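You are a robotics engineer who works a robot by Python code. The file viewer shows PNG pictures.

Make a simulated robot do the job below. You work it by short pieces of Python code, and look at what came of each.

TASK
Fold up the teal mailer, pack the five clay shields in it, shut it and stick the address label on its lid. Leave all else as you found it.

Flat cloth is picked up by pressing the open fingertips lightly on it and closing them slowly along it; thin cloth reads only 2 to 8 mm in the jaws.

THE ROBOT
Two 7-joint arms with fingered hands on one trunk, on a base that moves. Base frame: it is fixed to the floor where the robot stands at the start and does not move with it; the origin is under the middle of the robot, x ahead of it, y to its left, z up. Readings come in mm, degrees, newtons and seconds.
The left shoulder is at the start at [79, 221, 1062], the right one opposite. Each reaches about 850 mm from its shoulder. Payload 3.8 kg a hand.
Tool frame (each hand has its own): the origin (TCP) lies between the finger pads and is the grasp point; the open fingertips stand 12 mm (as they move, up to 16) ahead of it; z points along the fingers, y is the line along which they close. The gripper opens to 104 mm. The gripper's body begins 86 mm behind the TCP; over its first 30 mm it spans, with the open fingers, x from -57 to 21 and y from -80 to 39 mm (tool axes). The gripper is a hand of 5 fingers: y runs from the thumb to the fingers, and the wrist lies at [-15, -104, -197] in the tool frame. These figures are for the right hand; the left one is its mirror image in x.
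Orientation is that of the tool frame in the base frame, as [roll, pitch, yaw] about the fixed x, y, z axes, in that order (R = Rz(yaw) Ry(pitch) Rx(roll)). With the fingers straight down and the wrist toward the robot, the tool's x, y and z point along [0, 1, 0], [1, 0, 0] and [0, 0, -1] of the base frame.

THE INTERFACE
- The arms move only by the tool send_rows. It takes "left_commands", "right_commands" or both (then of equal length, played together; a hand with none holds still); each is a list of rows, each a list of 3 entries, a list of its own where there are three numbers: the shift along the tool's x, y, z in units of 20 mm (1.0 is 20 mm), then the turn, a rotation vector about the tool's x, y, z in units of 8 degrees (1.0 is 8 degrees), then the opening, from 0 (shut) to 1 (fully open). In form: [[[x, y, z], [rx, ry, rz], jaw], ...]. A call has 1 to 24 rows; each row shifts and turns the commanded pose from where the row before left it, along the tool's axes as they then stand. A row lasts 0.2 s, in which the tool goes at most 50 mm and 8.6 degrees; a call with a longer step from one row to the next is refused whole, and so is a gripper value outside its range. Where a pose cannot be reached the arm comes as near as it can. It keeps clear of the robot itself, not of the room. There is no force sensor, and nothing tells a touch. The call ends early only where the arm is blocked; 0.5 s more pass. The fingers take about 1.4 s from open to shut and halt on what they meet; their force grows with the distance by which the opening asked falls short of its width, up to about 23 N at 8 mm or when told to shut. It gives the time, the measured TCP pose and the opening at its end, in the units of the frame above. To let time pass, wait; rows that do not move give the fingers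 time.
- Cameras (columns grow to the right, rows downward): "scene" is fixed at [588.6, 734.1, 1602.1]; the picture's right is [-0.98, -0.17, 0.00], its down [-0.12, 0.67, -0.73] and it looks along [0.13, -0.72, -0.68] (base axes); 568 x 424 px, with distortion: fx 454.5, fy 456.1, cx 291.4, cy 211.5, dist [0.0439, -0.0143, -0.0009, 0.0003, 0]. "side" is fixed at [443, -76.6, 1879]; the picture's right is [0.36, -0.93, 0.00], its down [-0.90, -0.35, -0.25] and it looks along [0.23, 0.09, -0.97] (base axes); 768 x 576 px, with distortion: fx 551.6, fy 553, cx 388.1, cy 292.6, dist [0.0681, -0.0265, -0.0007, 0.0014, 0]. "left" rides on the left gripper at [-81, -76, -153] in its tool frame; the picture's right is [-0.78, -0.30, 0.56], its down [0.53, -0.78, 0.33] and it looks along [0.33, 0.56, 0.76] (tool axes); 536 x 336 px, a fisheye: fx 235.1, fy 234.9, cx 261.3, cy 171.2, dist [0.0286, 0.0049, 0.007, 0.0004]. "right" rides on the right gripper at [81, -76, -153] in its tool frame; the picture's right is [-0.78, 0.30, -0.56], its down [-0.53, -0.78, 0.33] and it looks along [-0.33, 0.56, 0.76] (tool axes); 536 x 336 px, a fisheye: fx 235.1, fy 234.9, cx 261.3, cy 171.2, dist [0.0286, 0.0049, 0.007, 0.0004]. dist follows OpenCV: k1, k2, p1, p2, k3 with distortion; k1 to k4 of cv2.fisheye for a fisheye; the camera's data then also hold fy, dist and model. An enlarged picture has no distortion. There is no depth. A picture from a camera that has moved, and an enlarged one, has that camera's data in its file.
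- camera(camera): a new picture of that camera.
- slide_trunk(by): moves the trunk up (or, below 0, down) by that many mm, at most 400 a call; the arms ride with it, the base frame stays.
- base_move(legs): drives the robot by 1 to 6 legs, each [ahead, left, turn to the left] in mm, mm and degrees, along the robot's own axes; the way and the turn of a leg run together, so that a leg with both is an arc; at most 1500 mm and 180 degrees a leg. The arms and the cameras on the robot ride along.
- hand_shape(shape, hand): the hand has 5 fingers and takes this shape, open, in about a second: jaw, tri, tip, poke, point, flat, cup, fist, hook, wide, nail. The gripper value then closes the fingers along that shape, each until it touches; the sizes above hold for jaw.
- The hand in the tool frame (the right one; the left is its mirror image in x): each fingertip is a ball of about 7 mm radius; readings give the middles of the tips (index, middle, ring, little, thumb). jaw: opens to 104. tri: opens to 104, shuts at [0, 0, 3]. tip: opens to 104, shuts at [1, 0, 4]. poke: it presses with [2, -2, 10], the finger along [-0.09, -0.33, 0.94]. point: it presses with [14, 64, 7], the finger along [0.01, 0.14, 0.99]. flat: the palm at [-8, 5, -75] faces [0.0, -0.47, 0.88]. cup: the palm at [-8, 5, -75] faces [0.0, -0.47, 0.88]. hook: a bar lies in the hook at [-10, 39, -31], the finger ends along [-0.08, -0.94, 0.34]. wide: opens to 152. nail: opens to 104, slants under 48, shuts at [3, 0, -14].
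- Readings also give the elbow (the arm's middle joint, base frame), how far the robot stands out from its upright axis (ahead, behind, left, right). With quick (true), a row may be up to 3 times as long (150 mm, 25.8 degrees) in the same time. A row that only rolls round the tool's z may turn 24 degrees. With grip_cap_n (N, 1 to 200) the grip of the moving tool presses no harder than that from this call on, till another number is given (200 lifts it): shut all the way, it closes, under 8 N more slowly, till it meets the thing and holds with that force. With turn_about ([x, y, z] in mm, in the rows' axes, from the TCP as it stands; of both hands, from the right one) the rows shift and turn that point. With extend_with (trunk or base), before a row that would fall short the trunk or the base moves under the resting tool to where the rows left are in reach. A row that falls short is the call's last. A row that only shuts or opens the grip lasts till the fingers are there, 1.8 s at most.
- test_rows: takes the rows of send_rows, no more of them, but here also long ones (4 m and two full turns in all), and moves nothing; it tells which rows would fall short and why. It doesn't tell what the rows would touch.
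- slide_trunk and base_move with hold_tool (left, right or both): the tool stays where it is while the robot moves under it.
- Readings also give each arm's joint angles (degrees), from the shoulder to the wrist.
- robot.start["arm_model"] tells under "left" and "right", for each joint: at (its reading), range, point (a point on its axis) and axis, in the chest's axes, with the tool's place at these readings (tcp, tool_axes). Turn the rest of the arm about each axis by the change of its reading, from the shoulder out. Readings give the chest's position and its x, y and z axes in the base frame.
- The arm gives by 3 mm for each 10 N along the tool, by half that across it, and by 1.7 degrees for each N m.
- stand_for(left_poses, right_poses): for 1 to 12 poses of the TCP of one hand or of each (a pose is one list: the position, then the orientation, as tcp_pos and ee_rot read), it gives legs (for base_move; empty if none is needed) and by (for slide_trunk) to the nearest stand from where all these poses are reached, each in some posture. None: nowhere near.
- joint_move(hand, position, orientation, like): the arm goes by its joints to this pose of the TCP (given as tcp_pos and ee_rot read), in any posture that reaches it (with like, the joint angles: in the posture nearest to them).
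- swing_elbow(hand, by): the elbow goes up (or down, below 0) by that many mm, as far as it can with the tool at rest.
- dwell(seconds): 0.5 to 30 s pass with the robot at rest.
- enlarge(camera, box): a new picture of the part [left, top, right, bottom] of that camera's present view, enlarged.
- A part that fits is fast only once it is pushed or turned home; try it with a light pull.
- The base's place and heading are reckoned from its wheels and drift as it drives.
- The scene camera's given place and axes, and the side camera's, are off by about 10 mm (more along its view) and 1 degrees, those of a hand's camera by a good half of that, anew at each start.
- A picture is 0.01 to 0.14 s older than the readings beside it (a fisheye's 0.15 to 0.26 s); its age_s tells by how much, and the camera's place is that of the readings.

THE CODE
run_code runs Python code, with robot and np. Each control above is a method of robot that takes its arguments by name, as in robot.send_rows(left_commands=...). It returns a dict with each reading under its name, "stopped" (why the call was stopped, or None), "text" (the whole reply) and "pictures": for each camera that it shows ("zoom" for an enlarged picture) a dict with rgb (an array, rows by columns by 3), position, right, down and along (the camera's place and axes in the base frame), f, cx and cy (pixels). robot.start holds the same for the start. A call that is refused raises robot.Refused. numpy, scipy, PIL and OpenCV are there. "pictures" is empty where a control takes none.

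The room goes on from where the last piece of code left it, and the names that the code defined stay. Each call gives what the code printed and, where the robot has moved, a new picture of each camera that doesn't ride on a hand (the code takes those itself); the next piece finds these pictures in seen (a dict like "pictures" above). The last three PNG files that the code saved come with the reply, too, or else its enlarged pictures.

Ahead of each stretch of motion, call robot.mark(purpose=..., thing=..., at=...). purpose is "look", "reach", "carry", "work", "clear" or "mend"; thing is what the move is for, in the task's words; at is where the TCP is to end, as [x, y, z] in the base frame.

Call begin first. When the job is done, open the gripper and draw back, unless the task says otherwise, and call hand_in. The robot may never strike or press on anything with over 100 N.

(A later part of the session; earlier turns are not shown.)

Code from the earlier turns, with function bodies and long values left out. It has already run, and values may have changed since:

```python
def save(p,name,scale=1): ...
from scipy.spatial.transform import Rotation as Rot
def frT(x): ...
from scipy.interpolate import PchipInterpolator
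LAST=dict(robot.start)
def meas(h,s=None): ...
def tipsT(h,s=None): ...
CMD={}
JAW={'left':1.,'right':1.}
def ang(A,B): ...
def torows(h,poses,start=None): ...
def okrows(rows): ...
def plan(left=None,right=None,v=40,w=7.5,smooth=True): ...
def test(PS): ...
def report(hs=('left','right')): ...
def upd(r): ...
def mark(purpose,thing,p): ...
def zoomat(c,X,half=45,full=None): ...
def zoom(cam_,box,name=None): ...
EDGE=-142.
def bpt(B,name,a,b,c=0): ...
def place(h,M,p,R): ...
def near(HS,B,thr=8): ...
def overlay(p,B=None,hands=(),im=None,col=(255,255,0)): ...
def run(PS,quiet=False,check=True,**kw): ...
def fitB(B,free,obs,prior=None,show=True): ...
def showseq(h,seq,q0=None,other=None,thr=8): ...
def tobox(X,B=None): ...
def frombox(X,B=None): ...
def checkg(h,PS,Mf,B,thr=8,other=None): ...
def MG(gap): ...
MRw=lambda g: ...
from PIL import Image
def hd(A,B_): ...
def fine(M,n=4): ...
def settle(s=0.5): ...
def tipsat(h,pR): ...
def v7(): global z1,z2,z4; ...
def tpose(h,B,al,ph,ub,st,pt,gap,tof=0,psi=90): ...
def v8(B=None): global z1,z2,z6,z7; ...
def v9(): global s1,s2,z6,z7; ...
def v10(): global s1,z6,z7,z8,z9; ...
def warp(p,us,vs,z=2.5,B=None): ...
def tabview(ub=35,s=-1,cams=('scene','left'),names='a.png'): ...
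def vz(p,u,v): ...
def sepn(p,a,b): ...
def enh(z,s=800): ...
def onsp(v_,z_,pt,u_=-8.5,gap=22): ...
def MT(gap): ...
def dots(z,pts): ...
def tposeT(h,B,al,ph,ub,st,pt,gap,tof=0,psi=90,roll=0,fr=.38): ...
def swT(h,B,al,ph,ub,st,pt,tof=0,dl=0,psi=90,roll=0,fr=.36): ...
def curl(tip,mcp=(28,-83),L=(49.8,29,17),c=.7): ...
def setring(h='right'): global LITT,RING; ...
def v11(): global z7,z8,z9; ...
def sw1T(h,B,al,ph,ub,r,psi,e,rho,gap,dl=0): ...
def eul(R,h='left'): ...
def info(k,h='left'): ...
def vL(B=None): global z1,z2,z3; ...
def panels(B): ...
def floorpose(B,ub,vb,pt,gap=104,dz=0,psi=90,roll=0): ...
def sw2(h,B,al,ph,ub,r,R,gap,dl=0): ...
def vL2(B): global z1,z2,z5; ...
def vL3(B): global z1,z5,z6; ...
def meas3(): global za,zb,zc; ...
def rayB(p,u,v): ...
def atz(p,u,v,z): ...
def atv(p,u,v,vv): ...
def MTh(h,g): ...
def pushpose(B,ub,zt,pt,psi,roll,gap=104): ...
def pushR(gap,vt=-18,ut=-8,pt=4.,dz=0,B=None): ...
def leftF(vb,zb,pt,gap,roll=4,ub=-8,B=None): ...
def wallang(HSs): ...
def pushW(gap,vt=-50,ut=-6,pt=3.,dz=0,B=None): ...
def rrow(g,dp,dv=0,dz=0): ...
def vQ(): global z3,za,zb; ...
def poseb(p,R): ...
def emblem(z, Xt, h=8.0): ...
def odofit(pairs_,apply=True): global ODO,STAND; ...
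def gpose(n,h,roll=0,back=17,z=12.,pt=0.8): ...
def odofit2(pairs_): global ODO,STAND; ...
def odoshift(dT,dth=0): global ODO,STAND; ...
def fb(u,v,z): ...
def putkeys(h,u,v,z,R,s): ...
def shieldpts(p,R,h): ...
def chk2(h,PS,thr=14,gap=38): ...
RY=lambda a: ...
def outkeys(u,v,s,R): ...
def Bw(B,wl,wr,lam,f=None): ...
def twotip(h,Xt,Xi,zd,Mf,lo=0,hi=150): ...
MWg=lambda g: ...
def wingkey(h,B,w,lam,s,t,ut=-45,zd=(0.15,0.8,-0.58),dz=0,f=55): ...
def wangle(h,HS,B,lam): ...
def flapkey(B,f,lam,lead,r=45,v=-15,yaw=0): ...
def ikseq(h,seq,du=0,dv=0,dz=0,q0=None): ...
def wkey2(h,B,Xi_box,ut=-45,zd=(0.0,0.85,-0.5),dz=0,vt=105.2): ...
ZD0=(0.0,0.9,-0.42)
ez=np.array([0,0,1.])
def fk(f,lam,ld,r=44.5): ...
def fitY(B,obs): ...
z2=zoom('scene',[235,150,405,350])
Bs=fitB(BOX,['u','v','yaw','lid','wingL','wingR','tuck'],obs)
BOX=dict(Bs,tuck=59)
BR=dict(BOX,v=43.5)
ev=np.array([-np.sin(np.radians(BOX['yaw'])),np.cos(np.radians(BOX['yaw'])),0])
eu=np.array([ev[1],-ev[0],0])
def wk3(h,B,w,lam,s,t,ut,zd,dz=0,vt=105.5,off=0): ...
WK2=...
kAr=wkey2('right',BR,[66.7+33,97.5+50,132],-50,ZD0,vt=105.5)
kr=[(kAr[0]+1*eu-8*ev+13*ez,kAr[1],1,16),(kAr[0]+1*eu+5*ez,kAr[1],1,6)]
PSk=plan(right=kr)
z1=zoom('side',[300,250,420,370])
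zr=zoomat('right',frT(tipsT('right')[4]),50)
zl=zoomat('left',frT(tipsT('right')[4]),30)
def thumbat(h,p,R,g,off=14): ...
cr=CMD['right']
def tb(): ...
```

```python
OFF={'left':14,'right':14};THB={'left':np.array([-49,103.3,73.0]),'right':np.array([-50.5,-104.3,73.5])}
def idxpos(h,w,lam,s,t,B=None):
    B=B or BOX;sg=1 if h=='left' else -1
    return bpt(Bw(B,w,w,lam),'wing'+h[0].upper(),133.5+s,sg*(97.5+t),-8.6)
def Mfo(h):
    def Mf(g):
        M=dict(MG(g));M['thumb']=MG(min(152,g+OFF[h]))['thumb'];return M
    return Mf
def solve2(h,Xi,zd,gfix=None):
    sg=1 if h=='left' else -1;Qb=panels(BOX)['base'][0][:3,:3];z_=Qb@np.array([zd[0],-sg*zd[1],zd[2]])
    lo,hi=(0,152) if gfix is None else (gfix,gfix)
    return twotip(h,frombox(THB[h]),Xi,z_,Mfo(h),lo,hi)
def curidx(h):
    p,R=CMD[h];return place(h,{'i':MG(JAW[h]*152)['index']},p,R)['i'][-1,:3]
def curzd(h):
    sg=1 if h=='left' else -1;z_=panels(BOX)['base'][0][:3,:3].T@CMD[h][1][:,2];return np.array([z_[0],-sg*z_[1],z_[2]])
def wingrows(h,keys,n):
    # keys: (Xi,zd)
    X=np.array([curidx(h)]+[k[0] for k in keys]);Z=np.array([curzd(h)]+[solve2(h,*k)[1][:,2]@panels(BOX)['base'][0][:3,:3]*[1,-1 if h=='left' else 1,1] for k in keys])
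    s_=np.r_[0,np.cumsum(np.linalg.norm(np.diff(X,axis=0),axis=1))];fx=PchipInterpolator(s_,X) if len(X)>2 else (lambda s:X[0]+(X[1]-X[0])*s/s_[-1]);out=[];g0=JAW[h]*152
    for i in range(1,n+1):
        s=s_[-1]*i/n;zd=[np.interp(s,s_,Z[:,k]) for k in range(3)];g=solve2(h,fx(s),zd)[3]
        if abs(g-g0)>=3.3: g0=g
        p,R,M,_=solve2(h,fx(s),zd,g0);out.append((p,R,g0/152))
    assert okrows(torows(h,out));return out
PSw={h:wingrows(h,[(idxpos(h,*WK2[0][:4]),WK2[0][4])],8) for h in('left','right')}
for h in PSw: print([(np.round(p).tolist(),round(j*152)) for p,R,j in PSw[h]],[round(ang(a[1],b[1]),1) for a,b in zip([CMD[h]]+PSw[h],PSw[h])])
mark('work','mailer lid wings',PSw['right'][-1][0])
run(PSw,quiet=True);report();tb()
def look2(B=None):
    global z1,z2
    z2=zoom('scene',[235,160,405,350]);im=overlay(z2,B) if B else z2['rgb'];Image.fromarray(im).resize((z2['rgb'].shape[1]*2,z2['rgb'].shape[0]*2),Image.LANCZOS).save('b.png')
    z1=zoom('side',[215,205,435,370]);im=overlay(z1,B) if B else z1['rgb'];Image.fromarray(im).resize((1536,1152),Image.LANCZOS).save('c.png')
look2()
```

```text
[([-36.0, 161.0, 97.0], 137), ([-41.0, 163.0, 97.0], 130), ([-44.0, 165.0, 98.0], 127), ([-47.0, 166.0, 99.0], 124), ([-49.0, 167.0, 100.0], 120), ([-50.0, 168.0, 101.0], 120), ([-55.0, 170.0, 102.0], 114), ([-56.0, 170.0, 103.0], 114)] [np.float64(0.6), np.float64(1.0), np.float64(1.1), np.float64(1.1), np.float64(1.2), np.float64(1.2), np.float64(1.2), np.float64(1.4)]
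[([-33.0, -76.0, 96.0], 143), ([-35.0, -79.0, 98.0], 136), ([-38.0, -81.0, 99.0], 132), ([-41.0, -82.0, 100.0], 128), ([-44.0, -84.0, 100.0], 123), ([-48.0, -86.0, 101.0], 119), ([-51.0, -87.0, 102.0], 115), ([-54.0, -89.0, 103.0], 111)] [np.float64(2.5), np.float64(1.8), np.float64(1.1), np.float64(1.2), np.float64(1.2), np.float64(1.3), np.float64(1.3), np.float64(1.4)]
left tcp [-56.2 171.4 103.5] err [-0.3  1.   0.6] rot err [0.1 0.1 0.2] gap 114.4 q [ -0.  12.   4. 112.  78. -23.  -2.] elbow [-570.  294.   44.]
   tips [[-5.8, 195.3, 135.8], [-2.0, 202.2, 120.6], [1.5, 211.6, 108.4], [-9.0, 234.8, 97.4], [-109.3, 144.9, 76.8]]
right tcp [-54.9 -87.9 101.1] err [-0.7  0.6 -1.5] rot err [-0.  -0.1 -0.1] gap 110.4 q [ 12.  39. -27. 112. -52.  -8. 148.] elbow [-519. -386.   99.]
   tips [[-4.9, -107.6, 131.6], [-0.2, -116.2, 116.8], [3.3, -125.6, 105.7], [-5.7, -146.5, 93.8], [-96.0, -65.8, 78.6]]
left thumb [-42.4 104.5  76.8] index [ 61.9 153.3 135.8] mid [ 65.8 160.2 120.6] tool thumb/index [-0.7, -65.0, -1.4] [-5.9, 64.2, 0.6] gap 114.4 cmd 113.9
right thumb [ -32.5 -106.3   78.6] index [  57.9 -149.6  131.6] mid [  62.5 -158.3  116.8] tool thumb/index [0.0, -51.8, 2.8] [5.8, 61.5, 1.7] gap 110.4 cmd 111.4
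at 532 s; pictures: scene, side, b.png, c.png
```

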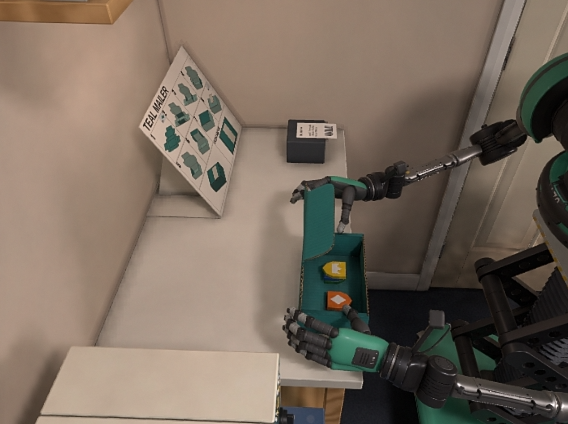

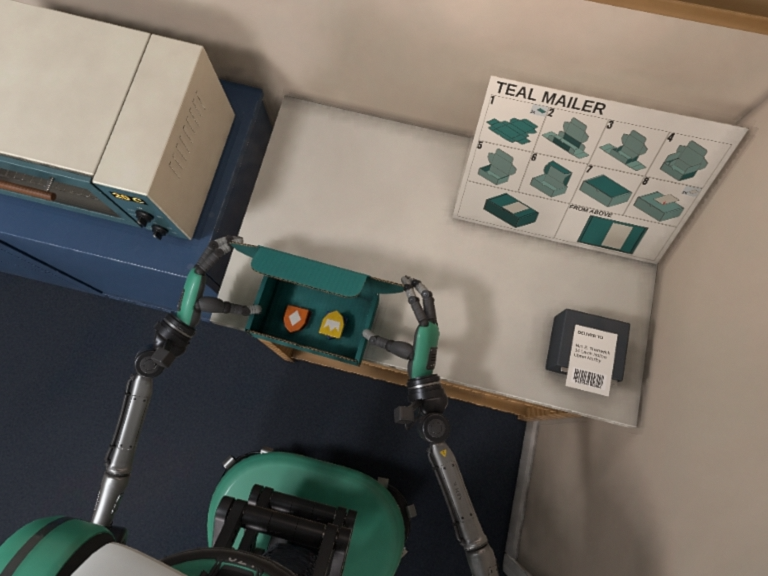

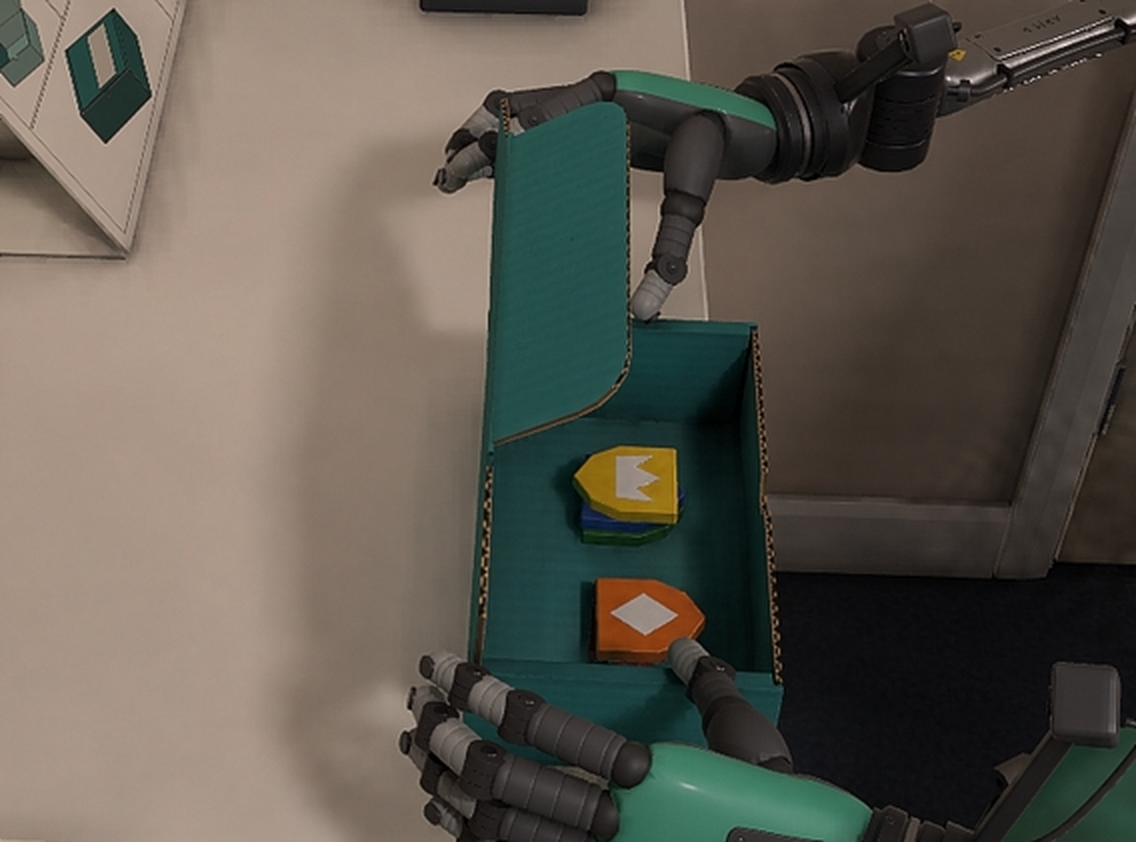

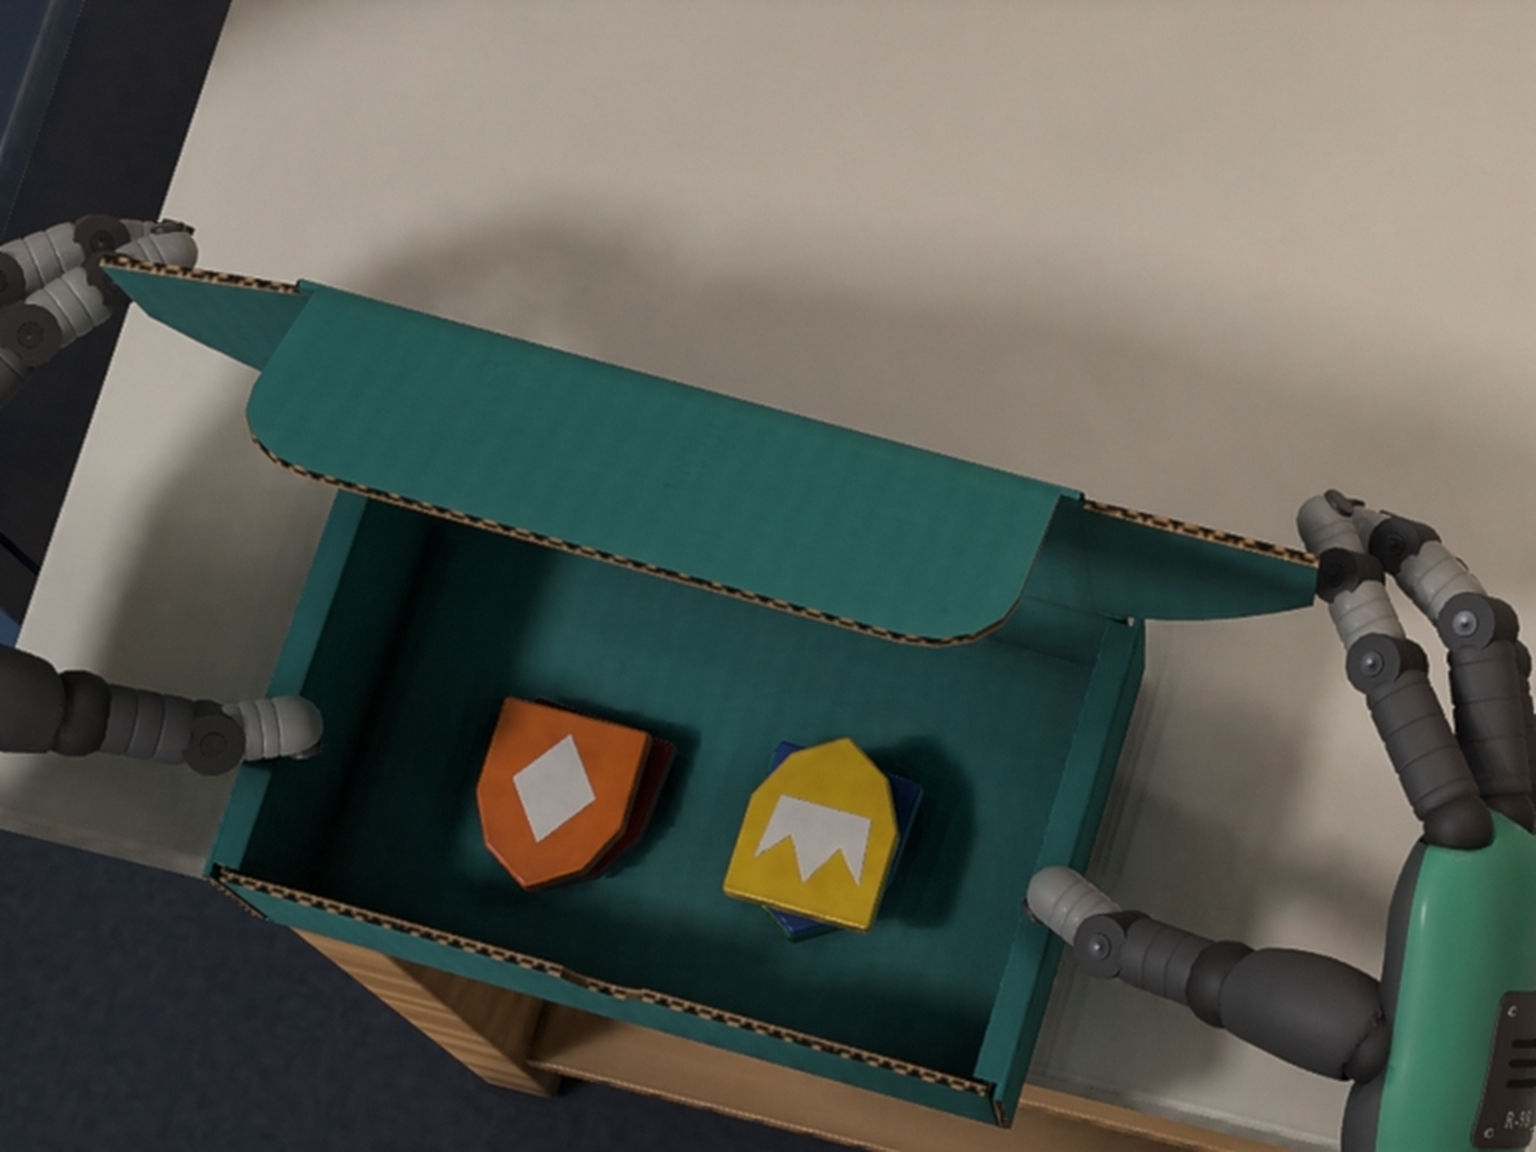

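```python
report();z1=zoom('side',[215,205,435,370])
obs=[(z1,'front',-133.2,106,222/2,877/2),(z1,'wingL',236.5,155,102/2,262/2),(z1,'wingR',236.5,-155,1318/2,561/2),(z1,'lid',263.5,97.5,299/2,285/2),(z1,'lid',263.5,-97.5,1082/2,495/2),(z1,'spR',64,-179.5,1122/2,626/2),(z1,'front',-133.2,-106,992/2,1090/2),(z1,'wingR',192,-155,1314/2,603/2),(z1,'wingL',192,155,142/2,313/2),(z1,'tuck',305,92.5,247/2,408/2),(z1,'tuck',305,-92.5,1020/2,603/2)]
Bs=fitB(BOX,['u','v','yaw','lid','wingL','wingR','tuck'],obs)
Image.fromarray(overlay(z1,Bs)).resize((1536,1152),Image.LANCZOS).save('c.png')
BOX=Bs;tb()
zl=zoomat('left',frT(tipsT('left')[0]),70);zr=zoomat('right',frT(tipsT('right')[0]),70)
Image.fromarray(np.hstack([np.array(enh(zl,700)),np.array(enh(zr,700))])).save('a.png')
for h in('left','right'):
    print(h,near(place(h,fine(MG(LAST[h+'_finger_gap']),2),*meas(h)),BOX,8))
print(EDGE, np.round(MG(114)['index'],1))
```

```text
left tcp [-56.2 171.4 103.5] err [-0.3  1.   0.6] rot err [0.1 0.1 0.2] gap 114.4 q [ -0.  12.   4. 112.  78. -23.  -2.] elbow [-570.  294.   44.]
   tips [[-5.8, 195.3, 135.8], [-2.0, 202.2, 120.6], [1.5, 211.6, 108.4], [-9.0, 234.8, 97.4], [-109.3, 144.9, 76.8]]
right tcp [-54.9 -87.9 101.1] err [-0.7  0.6 -1.5] rot err [-0.  -0.1 -0.1] gap 110.4 q [ 12.  39. -27. 112. -52.  -8. 148.] elbow [-519. -386.   99.]
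   tips [[-4.9, -107.6, 131.6], [-0.2, -116.2, 116.8], [3.3, -125.6, 105.7], [-5.7, -146.5, 93.8], [-96.0, -65.8, 78.6]]
{'u': -87.5, 'v': 44.3, 'yaw': -1.4, 'lid': 1.6, 'wingL': 0.8, 'wingR': -4.6, 'tuck': 57.5} res [-0.4  0.7 -0.3  0.1 -0.   0.4 -0.1  0.2  0.1 -0.3  0.  -1.4  0.   0.3 -0.3 -0.4  1.9  0.2  0.7 -1.2 -0.6  1.1]
left thumb [-24.2 100.   76.8] index [ 78.  152.9 135.8] mid [ 81.6 160.  120.6] tool thumb/index [-0.7, -65.0, -1.4] [-5.9, 64.2, 0.6] gap 114.4 cmd 113.9
right thumb [  -5.9 -110.2   78.6] index [  86.3 -149.9  131.6] mid [  91.1 -158.3  116.8] tool thumb/index [0.0, -51.8, 2.8] [5.8, 61.5, 1.7] gap 110.4 cmd 111.4
left {'thumb/spL': -1.7, 'thumb/inL': -1.7, 'thumb/outL': 0.6, 'index/wingL': 0.6, 'thumb/efL': 6.4}
right {'thumb/spR': -3.8, 'thumb/outR': -3.8, 'thumb/inR': -1.3, 'index/wingR': 2.8, 'thumb/efR': 7.4}
-142.0 [[ 12.   26.  -82.   10. ]
 [ 11.8  28.  -79.3  10. ]
 [ 11.6  29.9 -76.7   9.9]
 [ 11.4  31.9 -74.    9.9]
 [ 11.3  33.8 -71.4   9.9]
 [ 11.1  35.8 -68.7   9.8]
 [ 10.9  37.8 -66.    9.8]
 [ 10.7  39.7 -63.4   9.8]
 [ 10.5  41.7 -60.7   9.7]
 [ 10.3  43.6 -58.    9.7]
 [ 10.1  45.6 -55.4   9.7]
 [ 10.   47.6 -52.7   9.6]
 [  9.8  49.5 -50.1   9.6]
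 [  9.6  51.5 -47.4   9.6]
 [  9.4  53.4 -44.7   9.5]
 [  9.2  55.4 -42.1   9.5]
 [  9.2  55.4 -42.1   9.5]
 [  9.   56.2 -38.8   9.4]
 [  8.7  57.  -35.5   9.2]
 [  8.5  57.8 -32.2   9.1]
 [  8.2  58.7 -28.9   9. ]
 [  8.   59.5 -25.6   8.9]
 [  7.7  60.3 -22.3   8.8]
 [  7.5  61.1 -19.1   8.6]
 [  7.2  61.9 -15.8   8.5]
 [  7.2  61.9 -15.8   8.5]
 [  6.9  62.4 -11.4   8.2]
 [  6.6  63.   -7.1   7.9]
 [  6.3  63.5  -2.8   7.6]
 [  6.   64.    1.5   7.3]]
at 532 s; pictures: c.png, a.png
```

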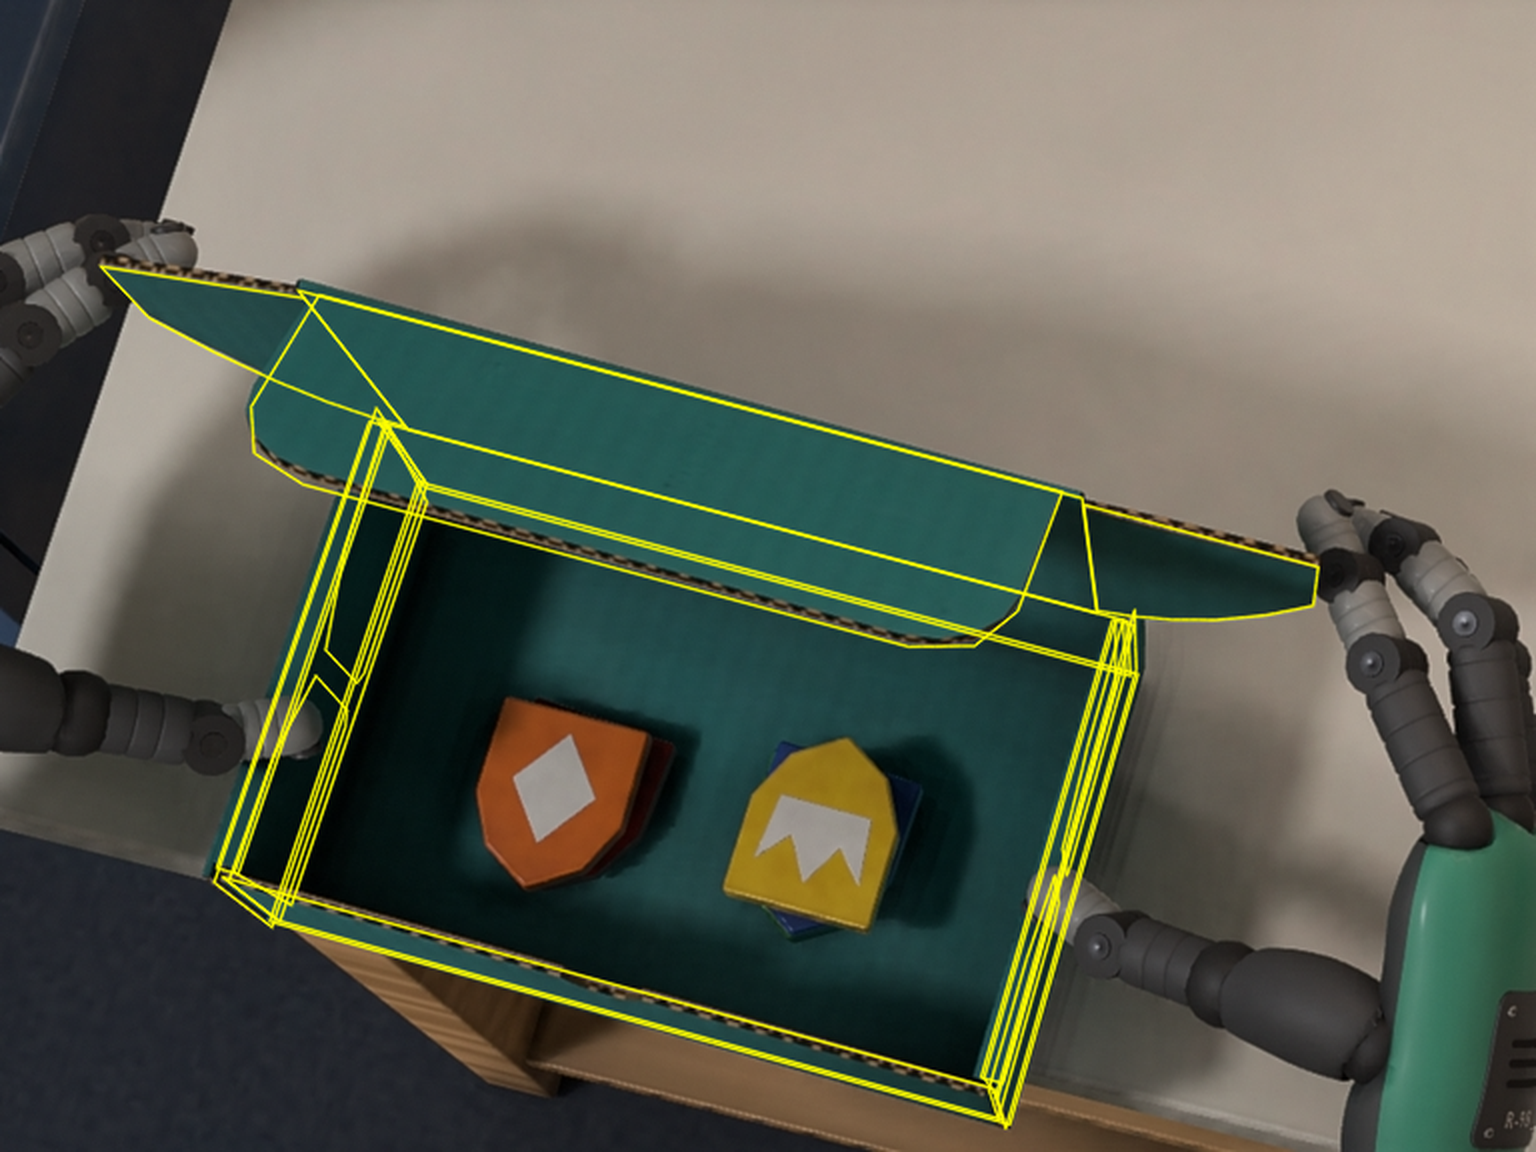

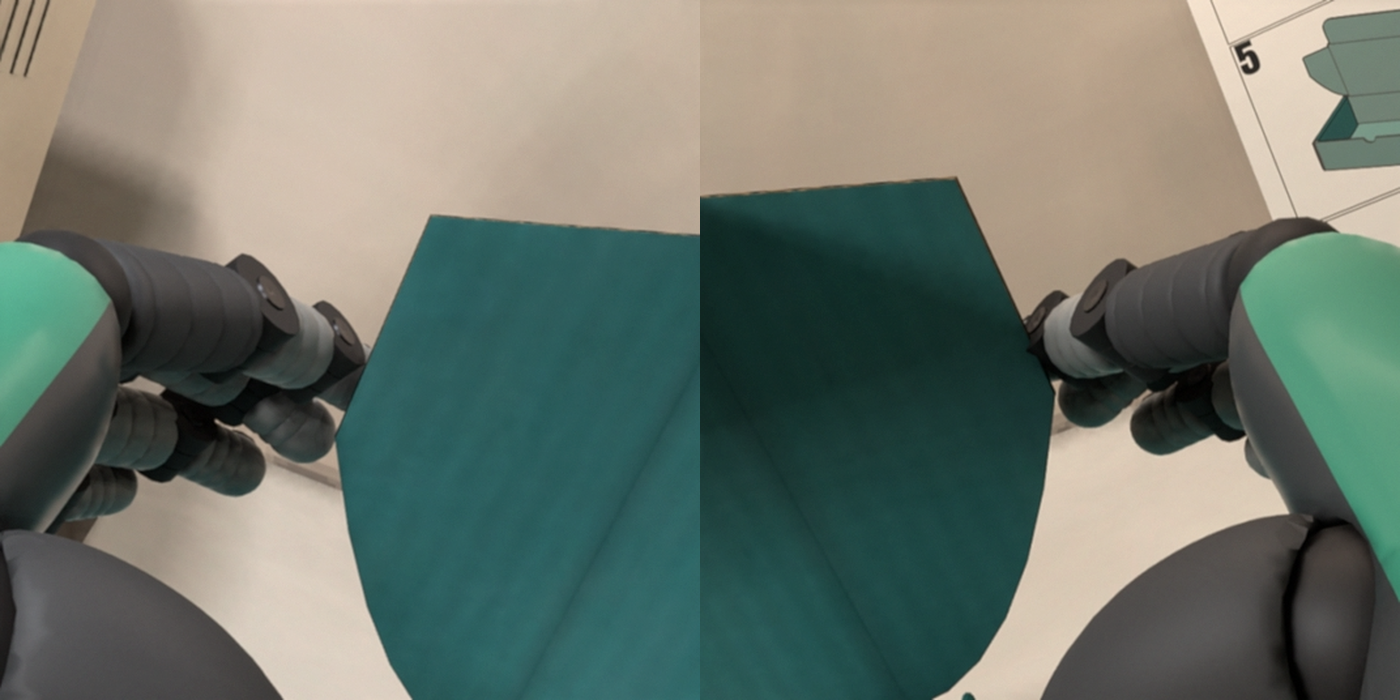

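```python
RZ=lambda a:Rot.from_euler('z',a,degrees=True).as_matrix()
def pkey(h,B,w,lam,phi,psi,s=88,t=46,chi=0,gap=3):
    S=h[0].upper();sg=1 if h=='left' else -1;Bx=Bw(B,w,w,lam,B['tuck'])
    X=bpt(Bx,'wing'+S,133.5+s,sg*(97.5+t),0)
    y_=np.array([1.,0,0]);z_=np.array([0,-sg*1.,0]);R0=np.c_[np.cross(y_,z_),y_,z_]
    R=RZ(B['yaw'])@RY(-psi)@RZ(sg*phi)@R0@RY(sg*chi)
    return X-R@np.array([0,0,3.5]),R,MTh(h,gap),Bx
print(np.round(pkey('left',BOX,0,0,0,0,chi=10)[1],2),np.round(pkey('left',BOX,90,30,90,30)[1],2))
B2=dict(BOX,u=-55,yaw=0)
def Bmix(a): return dict(BOX,u=BOX['u']+a*(B2['u']-BOX['u']),yaw=BOX['yaw']*(1-a))
PK=[(0,1.6,10,1.6,0),(12,1.6,28,1.6,0),(25,1.6,40,1.6,0.05),(45,2,52,2,.35),(70,3,60,3,.75),(93,4,66,2,1),(93,18,66,0,1),(93,32,66,-4,1),(93,46,66,-10,1)]
def PKs(h,chi=0,sign=1): return [pkey(h,Bmix(a[4]),a[0],a[1],a[2],a[3]*(sign if a[0]>90 else 1),chi=chi) for a in PK]
for h in('left','right'):
    print(h);showseq(h,PKs(h),thr=12)
print([round(hd(place('left',a[2],*a[:2]),place('right',b[2],*b[:2]))) for a,b in zip(PKs('left'),PKs('right'))])
```

```text
[[ 0.   1.  -0. ]
 [ 0.2 -0.  -1. ]
 [-1.   0.  -0.2]] [[ 0.5  0.   0.9]
 [-0.   1.  -0. ]
 [-0.9  0.   0.5]]
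left
[-21. 190. 156.] [ 20.  17.   9.  94.  94. -53.  20.] e 0 d 467 oth None {'index/wingL': 0.2, 'middle/wingL': 0.2, 'thumb/wingL': 0.9}
[-32. 189. 155.] [  7.  23.   1. 110.  76. -24.  41.] e 0 d 404 oth None {'index/wingL': 0.0, 'middle/wingL': 0.0, 'thumb/wingL': 0.8}
[-41. 185. 155.] [  2.  15.   0. 118.  36. -19.  71.] e 0 d 370 oth None {'index/wingL': 0.0, 'middle/wingL': 0.0, 'thumb/wingL': 0.8}
[-47. 176. 155.] [ -2.   2.  -3. 122.  -5. -19.  96.] e 0 d 353 oth None {'index/wingL': 0.2, 'middle/wingL': 0.2, 'thumb/wingL': 1.0}
[-47. 159. 153.] [ -3.  -7.  -8. 121. -41. -19. 120.] e 0 d 357 oth None {'middle/wingL': -0.0, 'index/wingL': -0.0, 'thumb/wingL': 0.8}
[-44. 141. 152.] [ -1.  -5. -16. 119. -64. -31. 142.] e 0 d 368 oth None {'index/wingL': -1.0, 'middle/wingL': -0.9, 'thumb/wingL': -0.3}
[-63. 141. 137.] [ -5.  -4. -17. 121. -65. -32. 142.] e 0 d 357 oth None {'index/wingL': -1.1, 'middle/wingL': -0.8, 'thumb/wingL': -0.3}
[-78. 141. 118.] [ -8.  -3. -18. 123. -61. -34. 139.] e 0 d 348 oth None {'index/wingL': -1.2, 'middle/wingL': -0.6, 'thumb/wingL': -0.2, 'little/outL': 4.8, 'little/spL': 5.9, 'little/front': 7.6, 'little/inL': 8.6, 'little/efL': 9.4}
[-88. 141.  96.] [ -9.  -1. -19. 125. -55. -40. 133.] e 0 d 341 oth None {'ring/outL': -1.4, 'index/wingL': -1.2, 'middle/wingL': -0.5, 'thumb/wingL': -0.2, 'ring/spL': 0.5, 'ring/front': 1.7, 'ring/efL': 3.4, 'ring/inL': 4.0, 'little/outL': 6.5, 'middle/outL': 8.2, 'middle/spL': 8.2, 'little/front': 8.4, 'middle/inL': 8.5, 'little/efL': 9.0, 'little/spL': 10.7}
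right
[ -28. -104.  156.] [ 51.  60. -64. 101.  49.  14. 104.] e 0 d 440 oth None {'index/wingR': 0.2, 'middle/wingR': 0.2, 'thumb/wingR': 0.9}
[ -39. -103.  155.] [  8.  21. -10. 115.  40. -18.  72.] e 0 d 386 oth None {'index/wingR': 0.0, 'middle/wingR': 0.0, 'thumb/wingR': 0.8}
[-48. -99. 155.] [  2.   6.  -9. 120.   6. -20.  89.] e 0 d 363 oth None {'index/wingR': 0.0, 'middle/wingR': 0.0, 'thumb/wingR': 0.8}
[-51. -88. 155.] [ -1.  -4. -14. 120. -35. -21. 116.] e 0 d 361 oth None {'index/wingR': 0.2, 'middle/wingR': 0.2, 'thumb/wingR': 1.0}
[-49. -71. 153.] [  0.  -6. -21. 117. -66. -29. 142.] e 0 d 377 oth None {'middle/wingR': -0.0, 'index/wingR': -0.0, 'thumb/wingR': 0.8}
[-44. -52. 152.] [  6.  -1. -30. 112. -73. -45. 152.] e 0 d 395 oth None {'index/wingR': -1.0, 'middle/wingR': -0.9, 'thumb/wingR': -0.3}
[-63. -52. 137.] [  3.  -1. -31. 115. -73. -45. 152.] e 0 d 385 oth None {'index/wingR': -1.1, 'middle/wingR': -0.8, 'thumb/wingR': -0.3}
[-78. -52. 118.] [ -1.  -1. -31. 117. -71. -47. 148.] e 0 d 376 oth None {'index/wingR': -1.2, 'middle/wingR': -0.6, 'thumb/wingR': -0.2, 'little/outR': 4.8, 'little/spR': 5.7, 'little/front': 7.5, 'little/inR': 8.5, 'little/efR': 9.3}
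[-88. -52.  96.] [ -2.  -1. -31. 118. -65. -50. 142.] e 0 d 370 oth None {'ring/outR': -1.8, 'index/wingR': -1.2, 'middle/wingR': -0.5, 'thumb/wingR': -0.2, 'ring/spR': 0.2, 'ring/front': 1.3, 'ring/efR': 3.0, 'ring/inR': 3.6, 'little/outR': 6.0, 'little/front': 7.9, 'middle/outR': 8.2, 'middle/spR': 8.2, 'middle/inR': 8.5, 'little/efR': 8.6, 'little/spR': 10.3}
[274, 263, 245, 214, 147, 59, 59, 59, 59]
at 532 s; pictures: none, as the robot has not moved
```

```python
RX=lambda a:Rot.from_euler('x',a,degrees=True).as_matrix()
def pkey(h,B,w,lam,lead,chi,s=88,t=46,gap=3):
    S=h[0].upper();sg=1 if h=='left' else -1;Bx=Bw(B,w,w,lam,B['tuck'])
    X=bpt(Bx,'wing'+S,133.5+s,sg*(97.5+t),0)
    y_=np.array([1.,0,0]);z_=np.array([0,-sg*1.,0]);R0=np.c_[np.cross(y_,z_),y_,z_]
    R=RZ(B['yaw'])@RZ(sg*w)@R0@RY(sg*chi)@RX(-lead)
    return X-R@np.array([0,0,3.5]),R,MTh(h,gap),Bx
print(np.round(pkey('left',BOX,0,0,10,0)[1],2),np.round(pkey('right',BOX,0,0,10,20)[1],2))
PK=[(0,1.6,10,0),(12,1.6,16,0),(25,1.6,15,0.05),(45,2,6,.35),(70,3,-10,.75),(93,4,-25,1),(93,18,-25,1),(93,32,-25,1),(93,40,-25,1),(93,46,-25,1)]
def PKs(h,chi,s=90): return [pkey(h,Bmix(a[3]),a[0],a[1],a[2],chi,s=s) for a in PK]
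for chi in(18,28):
  for h in('left','right'):
    print(h,chi);showseq(h,PKs(h,chi),thr=14)
  print([round(hd(place('left',a[2],*a[:2]),place('right',b[2],*b[:2]))) for a,b in zip(PKs('left',chi),PKs('right',chi))])
```

```text
[[ 0.   1.   0.1]
 [ 0.   0.1 -1. ]
 [-1.   0.   0. ]] [[ 0.   1.   0.2]
 [ 0.3 -0.2  0.9]
 [ 0.9  0.1 -0.3]]
left 18
[-21. 190. 159.] [ 23.  29.   2. 101.  81. -52.  30.] e 0 d 443 oth None {'middle/wingL': -0.1, 'index/wingL': 0.4, 'thumb/wingL': 1.0}
[-32. 188. 159.] [ 11.  29.   1. 116.  51. -37.  58.] e 0 d 378 oth None {'middle/wingL': -0.2, 'index/wingL': 0.2, 'thumb/wingL': 0.8}
[-41. 185. 158.] [  6.  20.  -1. 125.  22. -40.  77.] e 0 d 342 oth None {'middle/wingL': -0.2, 'index/wingL': 0.3, 'thumb/wingL': 0.8}
[-47. 176. 158.] [  5.  13.  -7. 129.  -5. -48.  94.] e 0 d 322 oth None {'middle/wingL': -0.0, 'index/wingL': 0.4, 'thumb/wingL': 1.0}
[-47. 159. 156.] [  8.   7. -15. 129. -24. -58. 108.] e 0 d 322 oth None {'middle/wingL': -0.2, 'index/wingL': 0.1, 'thumb/wingL': 0.7}
[-44. 141. 155.] [ 11.   2. -22. 125. -39. -65. 121.] e 0 d 339 oth None {'index/wingL': -0.8, 'middle/wingL': -0.8, 'thumb/wingL': -0.1}
[-64. 141. 140.] [  5.   2. -22. 128. -41. -63. 122.] e 0 d 328 oth None {'index/wingL': -0.9, 'middle/wingL': -0.6, 'thumb/wingL': -0.1}
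[-79. 141. 121.] [  0.   2. -22. 129. -44. -59. 124.] e 0 d 324 oth None {'index/wingL': -0.9, 'middle/wingL': -0.5, 'thumb/wingL': -0.0}
[-85. 141. 108.] [ -3.   2. -22. 128. -46. -57. 125.] e 0 d 326 oth None {'index/wingL': -1.0, 'middle/wingL': -0.5, 'thumb/wingL': -0.0, 'little/outL': 11.6, 'ring/outL': 12.9, 'ring/spL': 13.4}
[-89. 141.  98.] [ -4.   1. -22. 128. -47. -55. 127.] e 0 d 328 oth None {'index/wingL': -1.0, 'middle/wingL': -0.4, 'thumb/wingL': -0.0, 'ring/outL': 4.8, 'ring/spL': 6.6, 'ring/front': 7.9, 'middle/outL': 9.4, 'middle/spL': 9.4, 'ring/efL': 9.6, 'middle/inL': 9.7, 'ring/inL': 9.9, 'little/outL': 11.1, 'little/front': 13.5, 'thumb/tuck': 13.5}
right 18
[ -28. -104.  159.] [ 64.  65. -72. 108.  57.  -4.  92.] e 0 d 415 oth None {'middle/wingR': -0.1, 'index/wingR': 0.4, 'thumb/wingR': 1.0}
[ -39. -102.  159.] [ 15.  30. -14. 121.  24. -36.  85.] e 0 d 359 oth None {'middle/wingR': -0.2, 'index/wingR': 0.2, 'thumb/wingR': 0.8}
[-47. -98. 158.] [  9.  15. -13. 126.  -0. -44.  91.] e 0 d 335 oth None {'middle/wingR': -0.2, 'index/wingR': 0.3, 'thumb/wingR': 0.8}
[-51. -88. 158.] [  9.   9. -20. 127. -22. -53. 104.] e 0 d 330 oth None {'middle/wingR': -0.0, 'index/wingR': 0.4, 'thumb/wingR': 1.0}
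[-49. -71. 156.] [ 12.   3. -27. 124. -37. -63. 116.] e 0 d 344 oth None {'middle/wingR': -0.2, 'index/wingR': 0.1, 'thumb/wingR': 0.7}
[-44. -52. 155.] [ 16.  -2. -33. 119. -47. -70. 127.] e 0 d 369 oth None {'index/wingR': -0.8, 'middle/wingR': -0.8, 'thumb/wingR': -0.1}
[-64. -52. 140.] [ 11.  -1. -33. 121. -50. -68. 129.] e 0 d 359 oth None {'index/wingR': -0.9, 'middle/wingR': -0.6, 'thumb/wingR': -0.1}
[-79. -52. 121.] [  6.  -1. -34. 122. -54. -66. 131.] e 0 d 356 oth None {'index/wingR': -0.9, 'middle/wingR': -0.5, 'thumb/wingR': -0.0}
[-85. -52. 108.] [  3.  -1. -34. 121. -55. -64. 132.] e 0 d 357 oth None {'index/wingR': -1.0, 'middle/wingR': -0.5, 'thumb/wingR': -0.0, 'little/outR': 11.5, 'ring/outR': 12.8, 'ring/spR': 13.1}
[-89. -52.  98.] [  2.  -1. -34. 121. -56. -62. 134.] e 0 d 359 oth None {'index/wingR': -1.0, 'middle/wingR': -0.4, 'thumb/wingR': -0.0, 'ring/outR': 4.5, 'ring/spR': 6.3, 'ring/front': 7.6, 'ring/efR': 9.3, 'middle/outR': 9.4, 'middle/spR': 9.4, 'ring/inR': 9.6, 'middle/inR': 9.7, 'little/outR': 10.8, 'little/front': 13.1, 'thumb/tuck': 13.5}
[269, 262, 244, 214, 142, 43, 43, 43, 43, 43]
left 28
[-21. 189. 159.] [ 25.  33.  -2. 103.  74. -54.  34.] e 0 d 432 oth None {'middle/wingL': -0.1, 'index/wingL': 0.4, 'thumb/wingL': 1.0}
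[-32. 188. 159.] [ 14.  32.  -2. 119.  43. -45.  62.] e 0 d 369 oth None {'middle/wingL': -0.2, 'index/wingL': 0.2, 'thumb/wingL': 0.8}
[-41. 185. 159.] [ 10.  24.  -3. 126.  18. -50.  77.] e 0 d 334 oth None {'middle/wingL': -0.1, 'index/wingL': 0.2, 'thumb/wingL': 0.8}
[-46. 176. 158.] [ 11.  16.  -9. 130.  -4. -62.  91.] e 0 d 317 oth None {'middle/wingL': 0.0, 'index/wingL': 0.4, 'thumb/wingL': 1.0}
[-47. 159. 157.] [ 15.   8. -16. 129. -19. -73. 102.] e 0 d 322 oth None {'middle/wingL': -0.2, 'index/wingL': 0.1, 'thumb/wingL': 0.7}
[-44. 141. 156.] [ 17.   1. -21. 125. -31. -80. 114.] e 0 d 338 oth None {'index/wingL': -0.8, 'middle/wingL': -0.8, 'thumb/wingL': -0.1}
[-64. 141. 141.] [ 12.   2. -22. 128. -33. -78. 114.] e 0 d 325 oth None {'index/wingL': -0.9, 'middle/wingL': -0.7, 'thumb/wingL': -0.1}
[-79. 141. 121.] [  7.   2. -22. 130. -35. -74. 116.] e 0 d 319 oth None {'index/wingL': -0.9, 'middle/wingL': -0.5, 'thumb/wingL': -0.0}
[-85. 141. 109.] [  4.   2. -23. 130. -36. -72. 117.] e 0 d 318 oth None {'index/wingL': -0.9, 'middle/wingL': -0.5, 'thumb/wingL': 0.0, 'thumb/tuck': 8.9}
[-89. 141.  99.] [  2.   2. -22. 130. -37. -70. 118.] e 0 d 320 oth None {'index/wingL': -0.9, 'middle/wingL': -0.5, 'thumb/wingL': 0.0, 'thumb/tuck': 2.1, 'middle/outL': 9.4, 'middle/spL': 9.4, 'middle/inL': 9.6, 'ring/outL': 11.2, 'ring/spL': 12.5}
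right 28
[ -28. -104.  159.] [ 68.  65. -72. 110.  55. -15.  89.] e 0 d 405 oth None {'middle/wingR': -0.1, 'index/wingR': 0.4, 'thumb/wingR': 1.0}
[ -39. -102.  159.] [ 22.  39. -21. 123.  20. -43.  92.] e 0 d 352 oth None {'middle/wingR': -0.2, 'index/wingR': 0.2, 'thumb/wingR': 0.8}
[-47. -98. 159.] [ 14.  19. -17. 128.  -1. -56.  89.] e 0 d 329 oth None {'middle/wingR': -0.1, 'index/wingR': 0.2, 'thumb/wingR': 0.8}
[-51. -88. 158.] [ 16.  10. -23. 128. -19. -67.  98.] e 0 d 328 oth None {'middle/wingR': 0.0, 'index/wingR': 0.4, 'thumb/wingR': 1.0}
[-49. -71. 157.] [ 19.   3. -28. 124. -30. -77. 108.] e 0 d 345 oth None {'middle/wingR': -0.2, 'index/wingR': 0.1, 'thumb/wingR': 0.7}
[-44. -52. 156.] [ 22.  -3. -32. 119. -39. -83. 120.] e 0 d 369 oth None {'index/wingR': -0.8, 'middle/wingR': -0.8, 'thumb/wingR': -0.1}
[-64. -52. 141.] [ 17.  -3. -33. 121. -42. -81. 121.] e 0 d 357 oth None {'index/wingR': -0.9, 'middle/wingR': -0.7, 'thumb/wingR': -0.1}
[-79. -52. 121.] [ 12.  -2. -33. 123. -44. -79. 122.] e 0 d 351 oth None {'index/wingR': -0.9, 'middle/wingR': -0.5, 'thumb/wingR': -0.0}
[-85. -52. 109.] [  9.  -2. -33. 123. -45. -77. 123.] e 0 d 350 oth None {'index/wingR': -0.9, 'middle/wingR': -0.5, 'thumb/wingR': 0.0, 'thumb/tuck': 8.9}
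[-89. -52.  99.] [  7.  -2. -33. 123. -46. -75. 124.] e 0 d 351 oth None {'index/wingR': -0.9, 'middle/wingR': -0.5, 'thumb/wingR': 0.0, 'thumb/tuck': 2.1, 'middle/outR': 9.4, 'middle/spR': 9.4, 'middle/inR': 9.6, 'ring/outR': 10.9, 'ring/spR': 12.3, 'ring/front': 14.0}
[266, 262, 243, 205, 133, 45, 45, 45, 45, 45]
at 532 s; pictures: none, as the robot has not moved
```

```python
CHI=21;SP=90
ev=np.array([-np.sin(np.radians(BOX['yaw'])),np.cos(np.radians(BOX['yaw'])),0]);eu=np.array([ev[1],-ev[0],0])
P0={h:pkey(h,BOX,BOX['wing'+h[0].upper()]-2,1.2,8,CHI,s=SP) for h in('left','right')}
K={}
for h,sg in(('left',1),('right',-1)):
    c=CMD[h];pre=P0[h][0]-14*P0[h][1][:,2]
    K[h]=[(c[0]+5*eu+sg*2*ev+12*ez,c[1],JAW[h],10),(pre,P0[h][1],104/152,16)]
PSm=plan(**K)
for h in K:
    checkg(h,PSm,MRw,BOX,thr=14);print(near(place(h,MTh(h,104),*PSm[h][-1][:2]),BOX,30),[round(j*152) for p,R,j in PSm[h]])
test(PSm)
```

```text
left 7 rows {'index/wingL': (1.6, 0), 'thumb/spL': (2.3, 0), 'thumb/inL': (2.3, 0), 'thumb/outL': (4.6, 0), 'thumb/efL': (11.1, 0), 'middle/wingL': (12.5, 0)}
{'palm/oven': 16.5, 'little/oven': 22.0, 'ring/oven': 25.5} [114, 114, 111, 109, 107, 105, 104]
right 7 rows {'thumb/outR': (2.2, 0), 'thumb/spR': (2.2, 0), 'thumb/inR': (4.1, 0), 'index/wingR': (6.0, 0), 'thumb/efR': (13.7, 0)}
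{} [111, 111, 110, 108, 106, 105, 104]
left 7 rows: every row is in reach
left fingertips at the last pose, as now bent (base frame): [[716.0, 297.0, 973.0], [716.0, 302.0, 957.0], [716.0, 310.0, 943.0], [707.0, 334.0, 935.0], [591.0, 272.0, 963.0]]
right 7 rows: every row is in reach
right fingertips at the last pose, as now bent (base frame): [[755.0, -25.0, 972.0], [754.0, -30.0, 956.0], [757.0, -39.0, 942.0], [757.0, -63.0, 934.0], [632.0, -37.0, 962.0]]
at 532 s; pictures: scene, side
```

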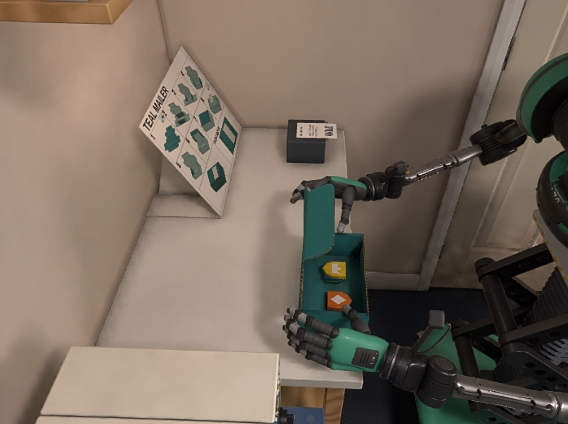

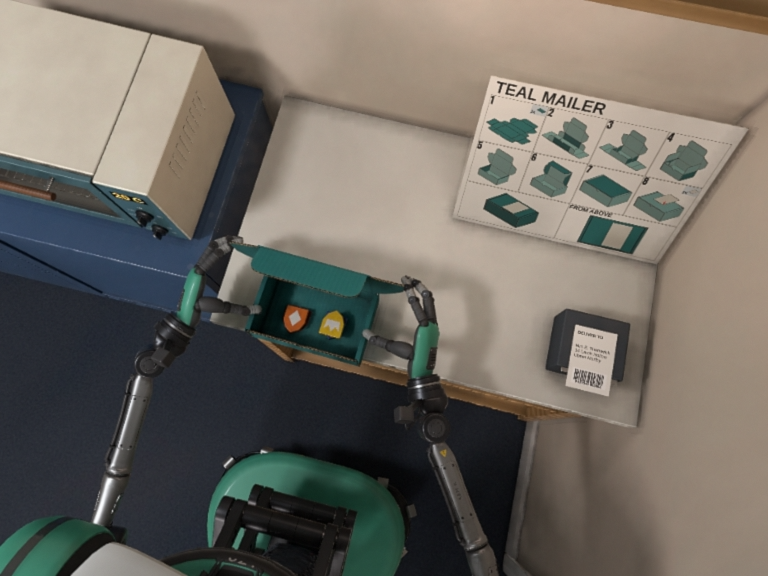

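```python
P0={h:pkey(h,BOX,-1 if h=='left' else -5,1.2,16 if h=='left' else 18,CHI,s=SP) for h in('left','right')}
for h,sg in(('left',1),('right',-1)):
    c=CMD[h];pre=P0[h][0]-7*P0[h][1][:,2]
    K[h]=[(c[0]+5*eu+sg*2*ev+12*ez,c[1],JAW[h],10),(pre,P0[h][1],JAW[h],16)]
PSm=plan(**K)
for h in K:
    checkg(h,PSm,MRw,BOX,thr=30);print(near(place(h,MTh(h,104),*PSm[h][-1][:2]),BOX,40))
mark('mend','mailer lid wings',P0['right'][0])
run(PSm,quiet=True)
for h in('left','right'): upd(robot.hand_shape(shape='tri',hand=h));JAW[h]=1.0
report();look2(BOX)
zl=zoomat('left',frT(meas('left')[0]),80);zr=zoomat('right',frT(meas('right')[0]),80)
Image.fromarray(np.hstack([overlay(zl,BOX),overlay(zr,BOX)])).resize((1500,750),Image.LANCZOS).save('a.png')
```

```text
left 6 rows {'index/wingL': (1.8, 0), 'thumb/spL': (2.7, 0), 'thumb/inL': (2.7, 0), 'thumb/outL': (4.9, 0), 'thumb/efL': (11.5, 0), 'middle/wingL': (12.7, 0), 'ring/wingL': (21.9, 0)}
{'palm/oven': 30.5, 'ring/wingL': 33.2, 'ring/oven': 33.6, 'little/oven': 35.8, 'middle/oven': 39.6}
right 6 rows {'thumb/outR': (2.4, 0), 'thumb/spR': (2.4, 0), 'thumb/inR': (4.3, 0), 'index/wingR': (6.1, 0), 'thumb/efR': (13.9, 0), 'middle/wingR': (17.2, 0), 'ring/wingR': (26.3, 0), 'thumb/ebR': (27.7, 0)}
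{'ring/wingR': 33.1}
left tcp [-21.8 196.7 161.9] err [0.  1.  0.5] rot err [-0.  -0.2  0.3] gap 100.0 q [ 20.  24.   6. 106.  71. -53.  32.] elbow [-475.  355.   77.]
   tips [[35.9, 204.7, 174.1], [37.1, 210.9, 158.6], [-42.0, 254.2, 157.0], [-43.4, 263.5, 149.0], [-78.9, 181.6, 155.6]]
right tcp [ -27.1 -107.9  160. ] err [-1.4  2.3 -1.4] rot err [-0.3 -0.1 -0.1] gap 97.7 q [ 69.  66. -77. 110.   4.  -7. 143.] elbow [-430. -465.  268.]
   tips [[30.6, -116.1, 172.5], [31.9, -121.0, 156.9], [-45.3, -162.6, 152.3], [-49.2, -171.2, 144.5], [-83.3, -93.5, 153.3]]
at 538 s; pictures: scene, side, b.png, c.png, a.png
```

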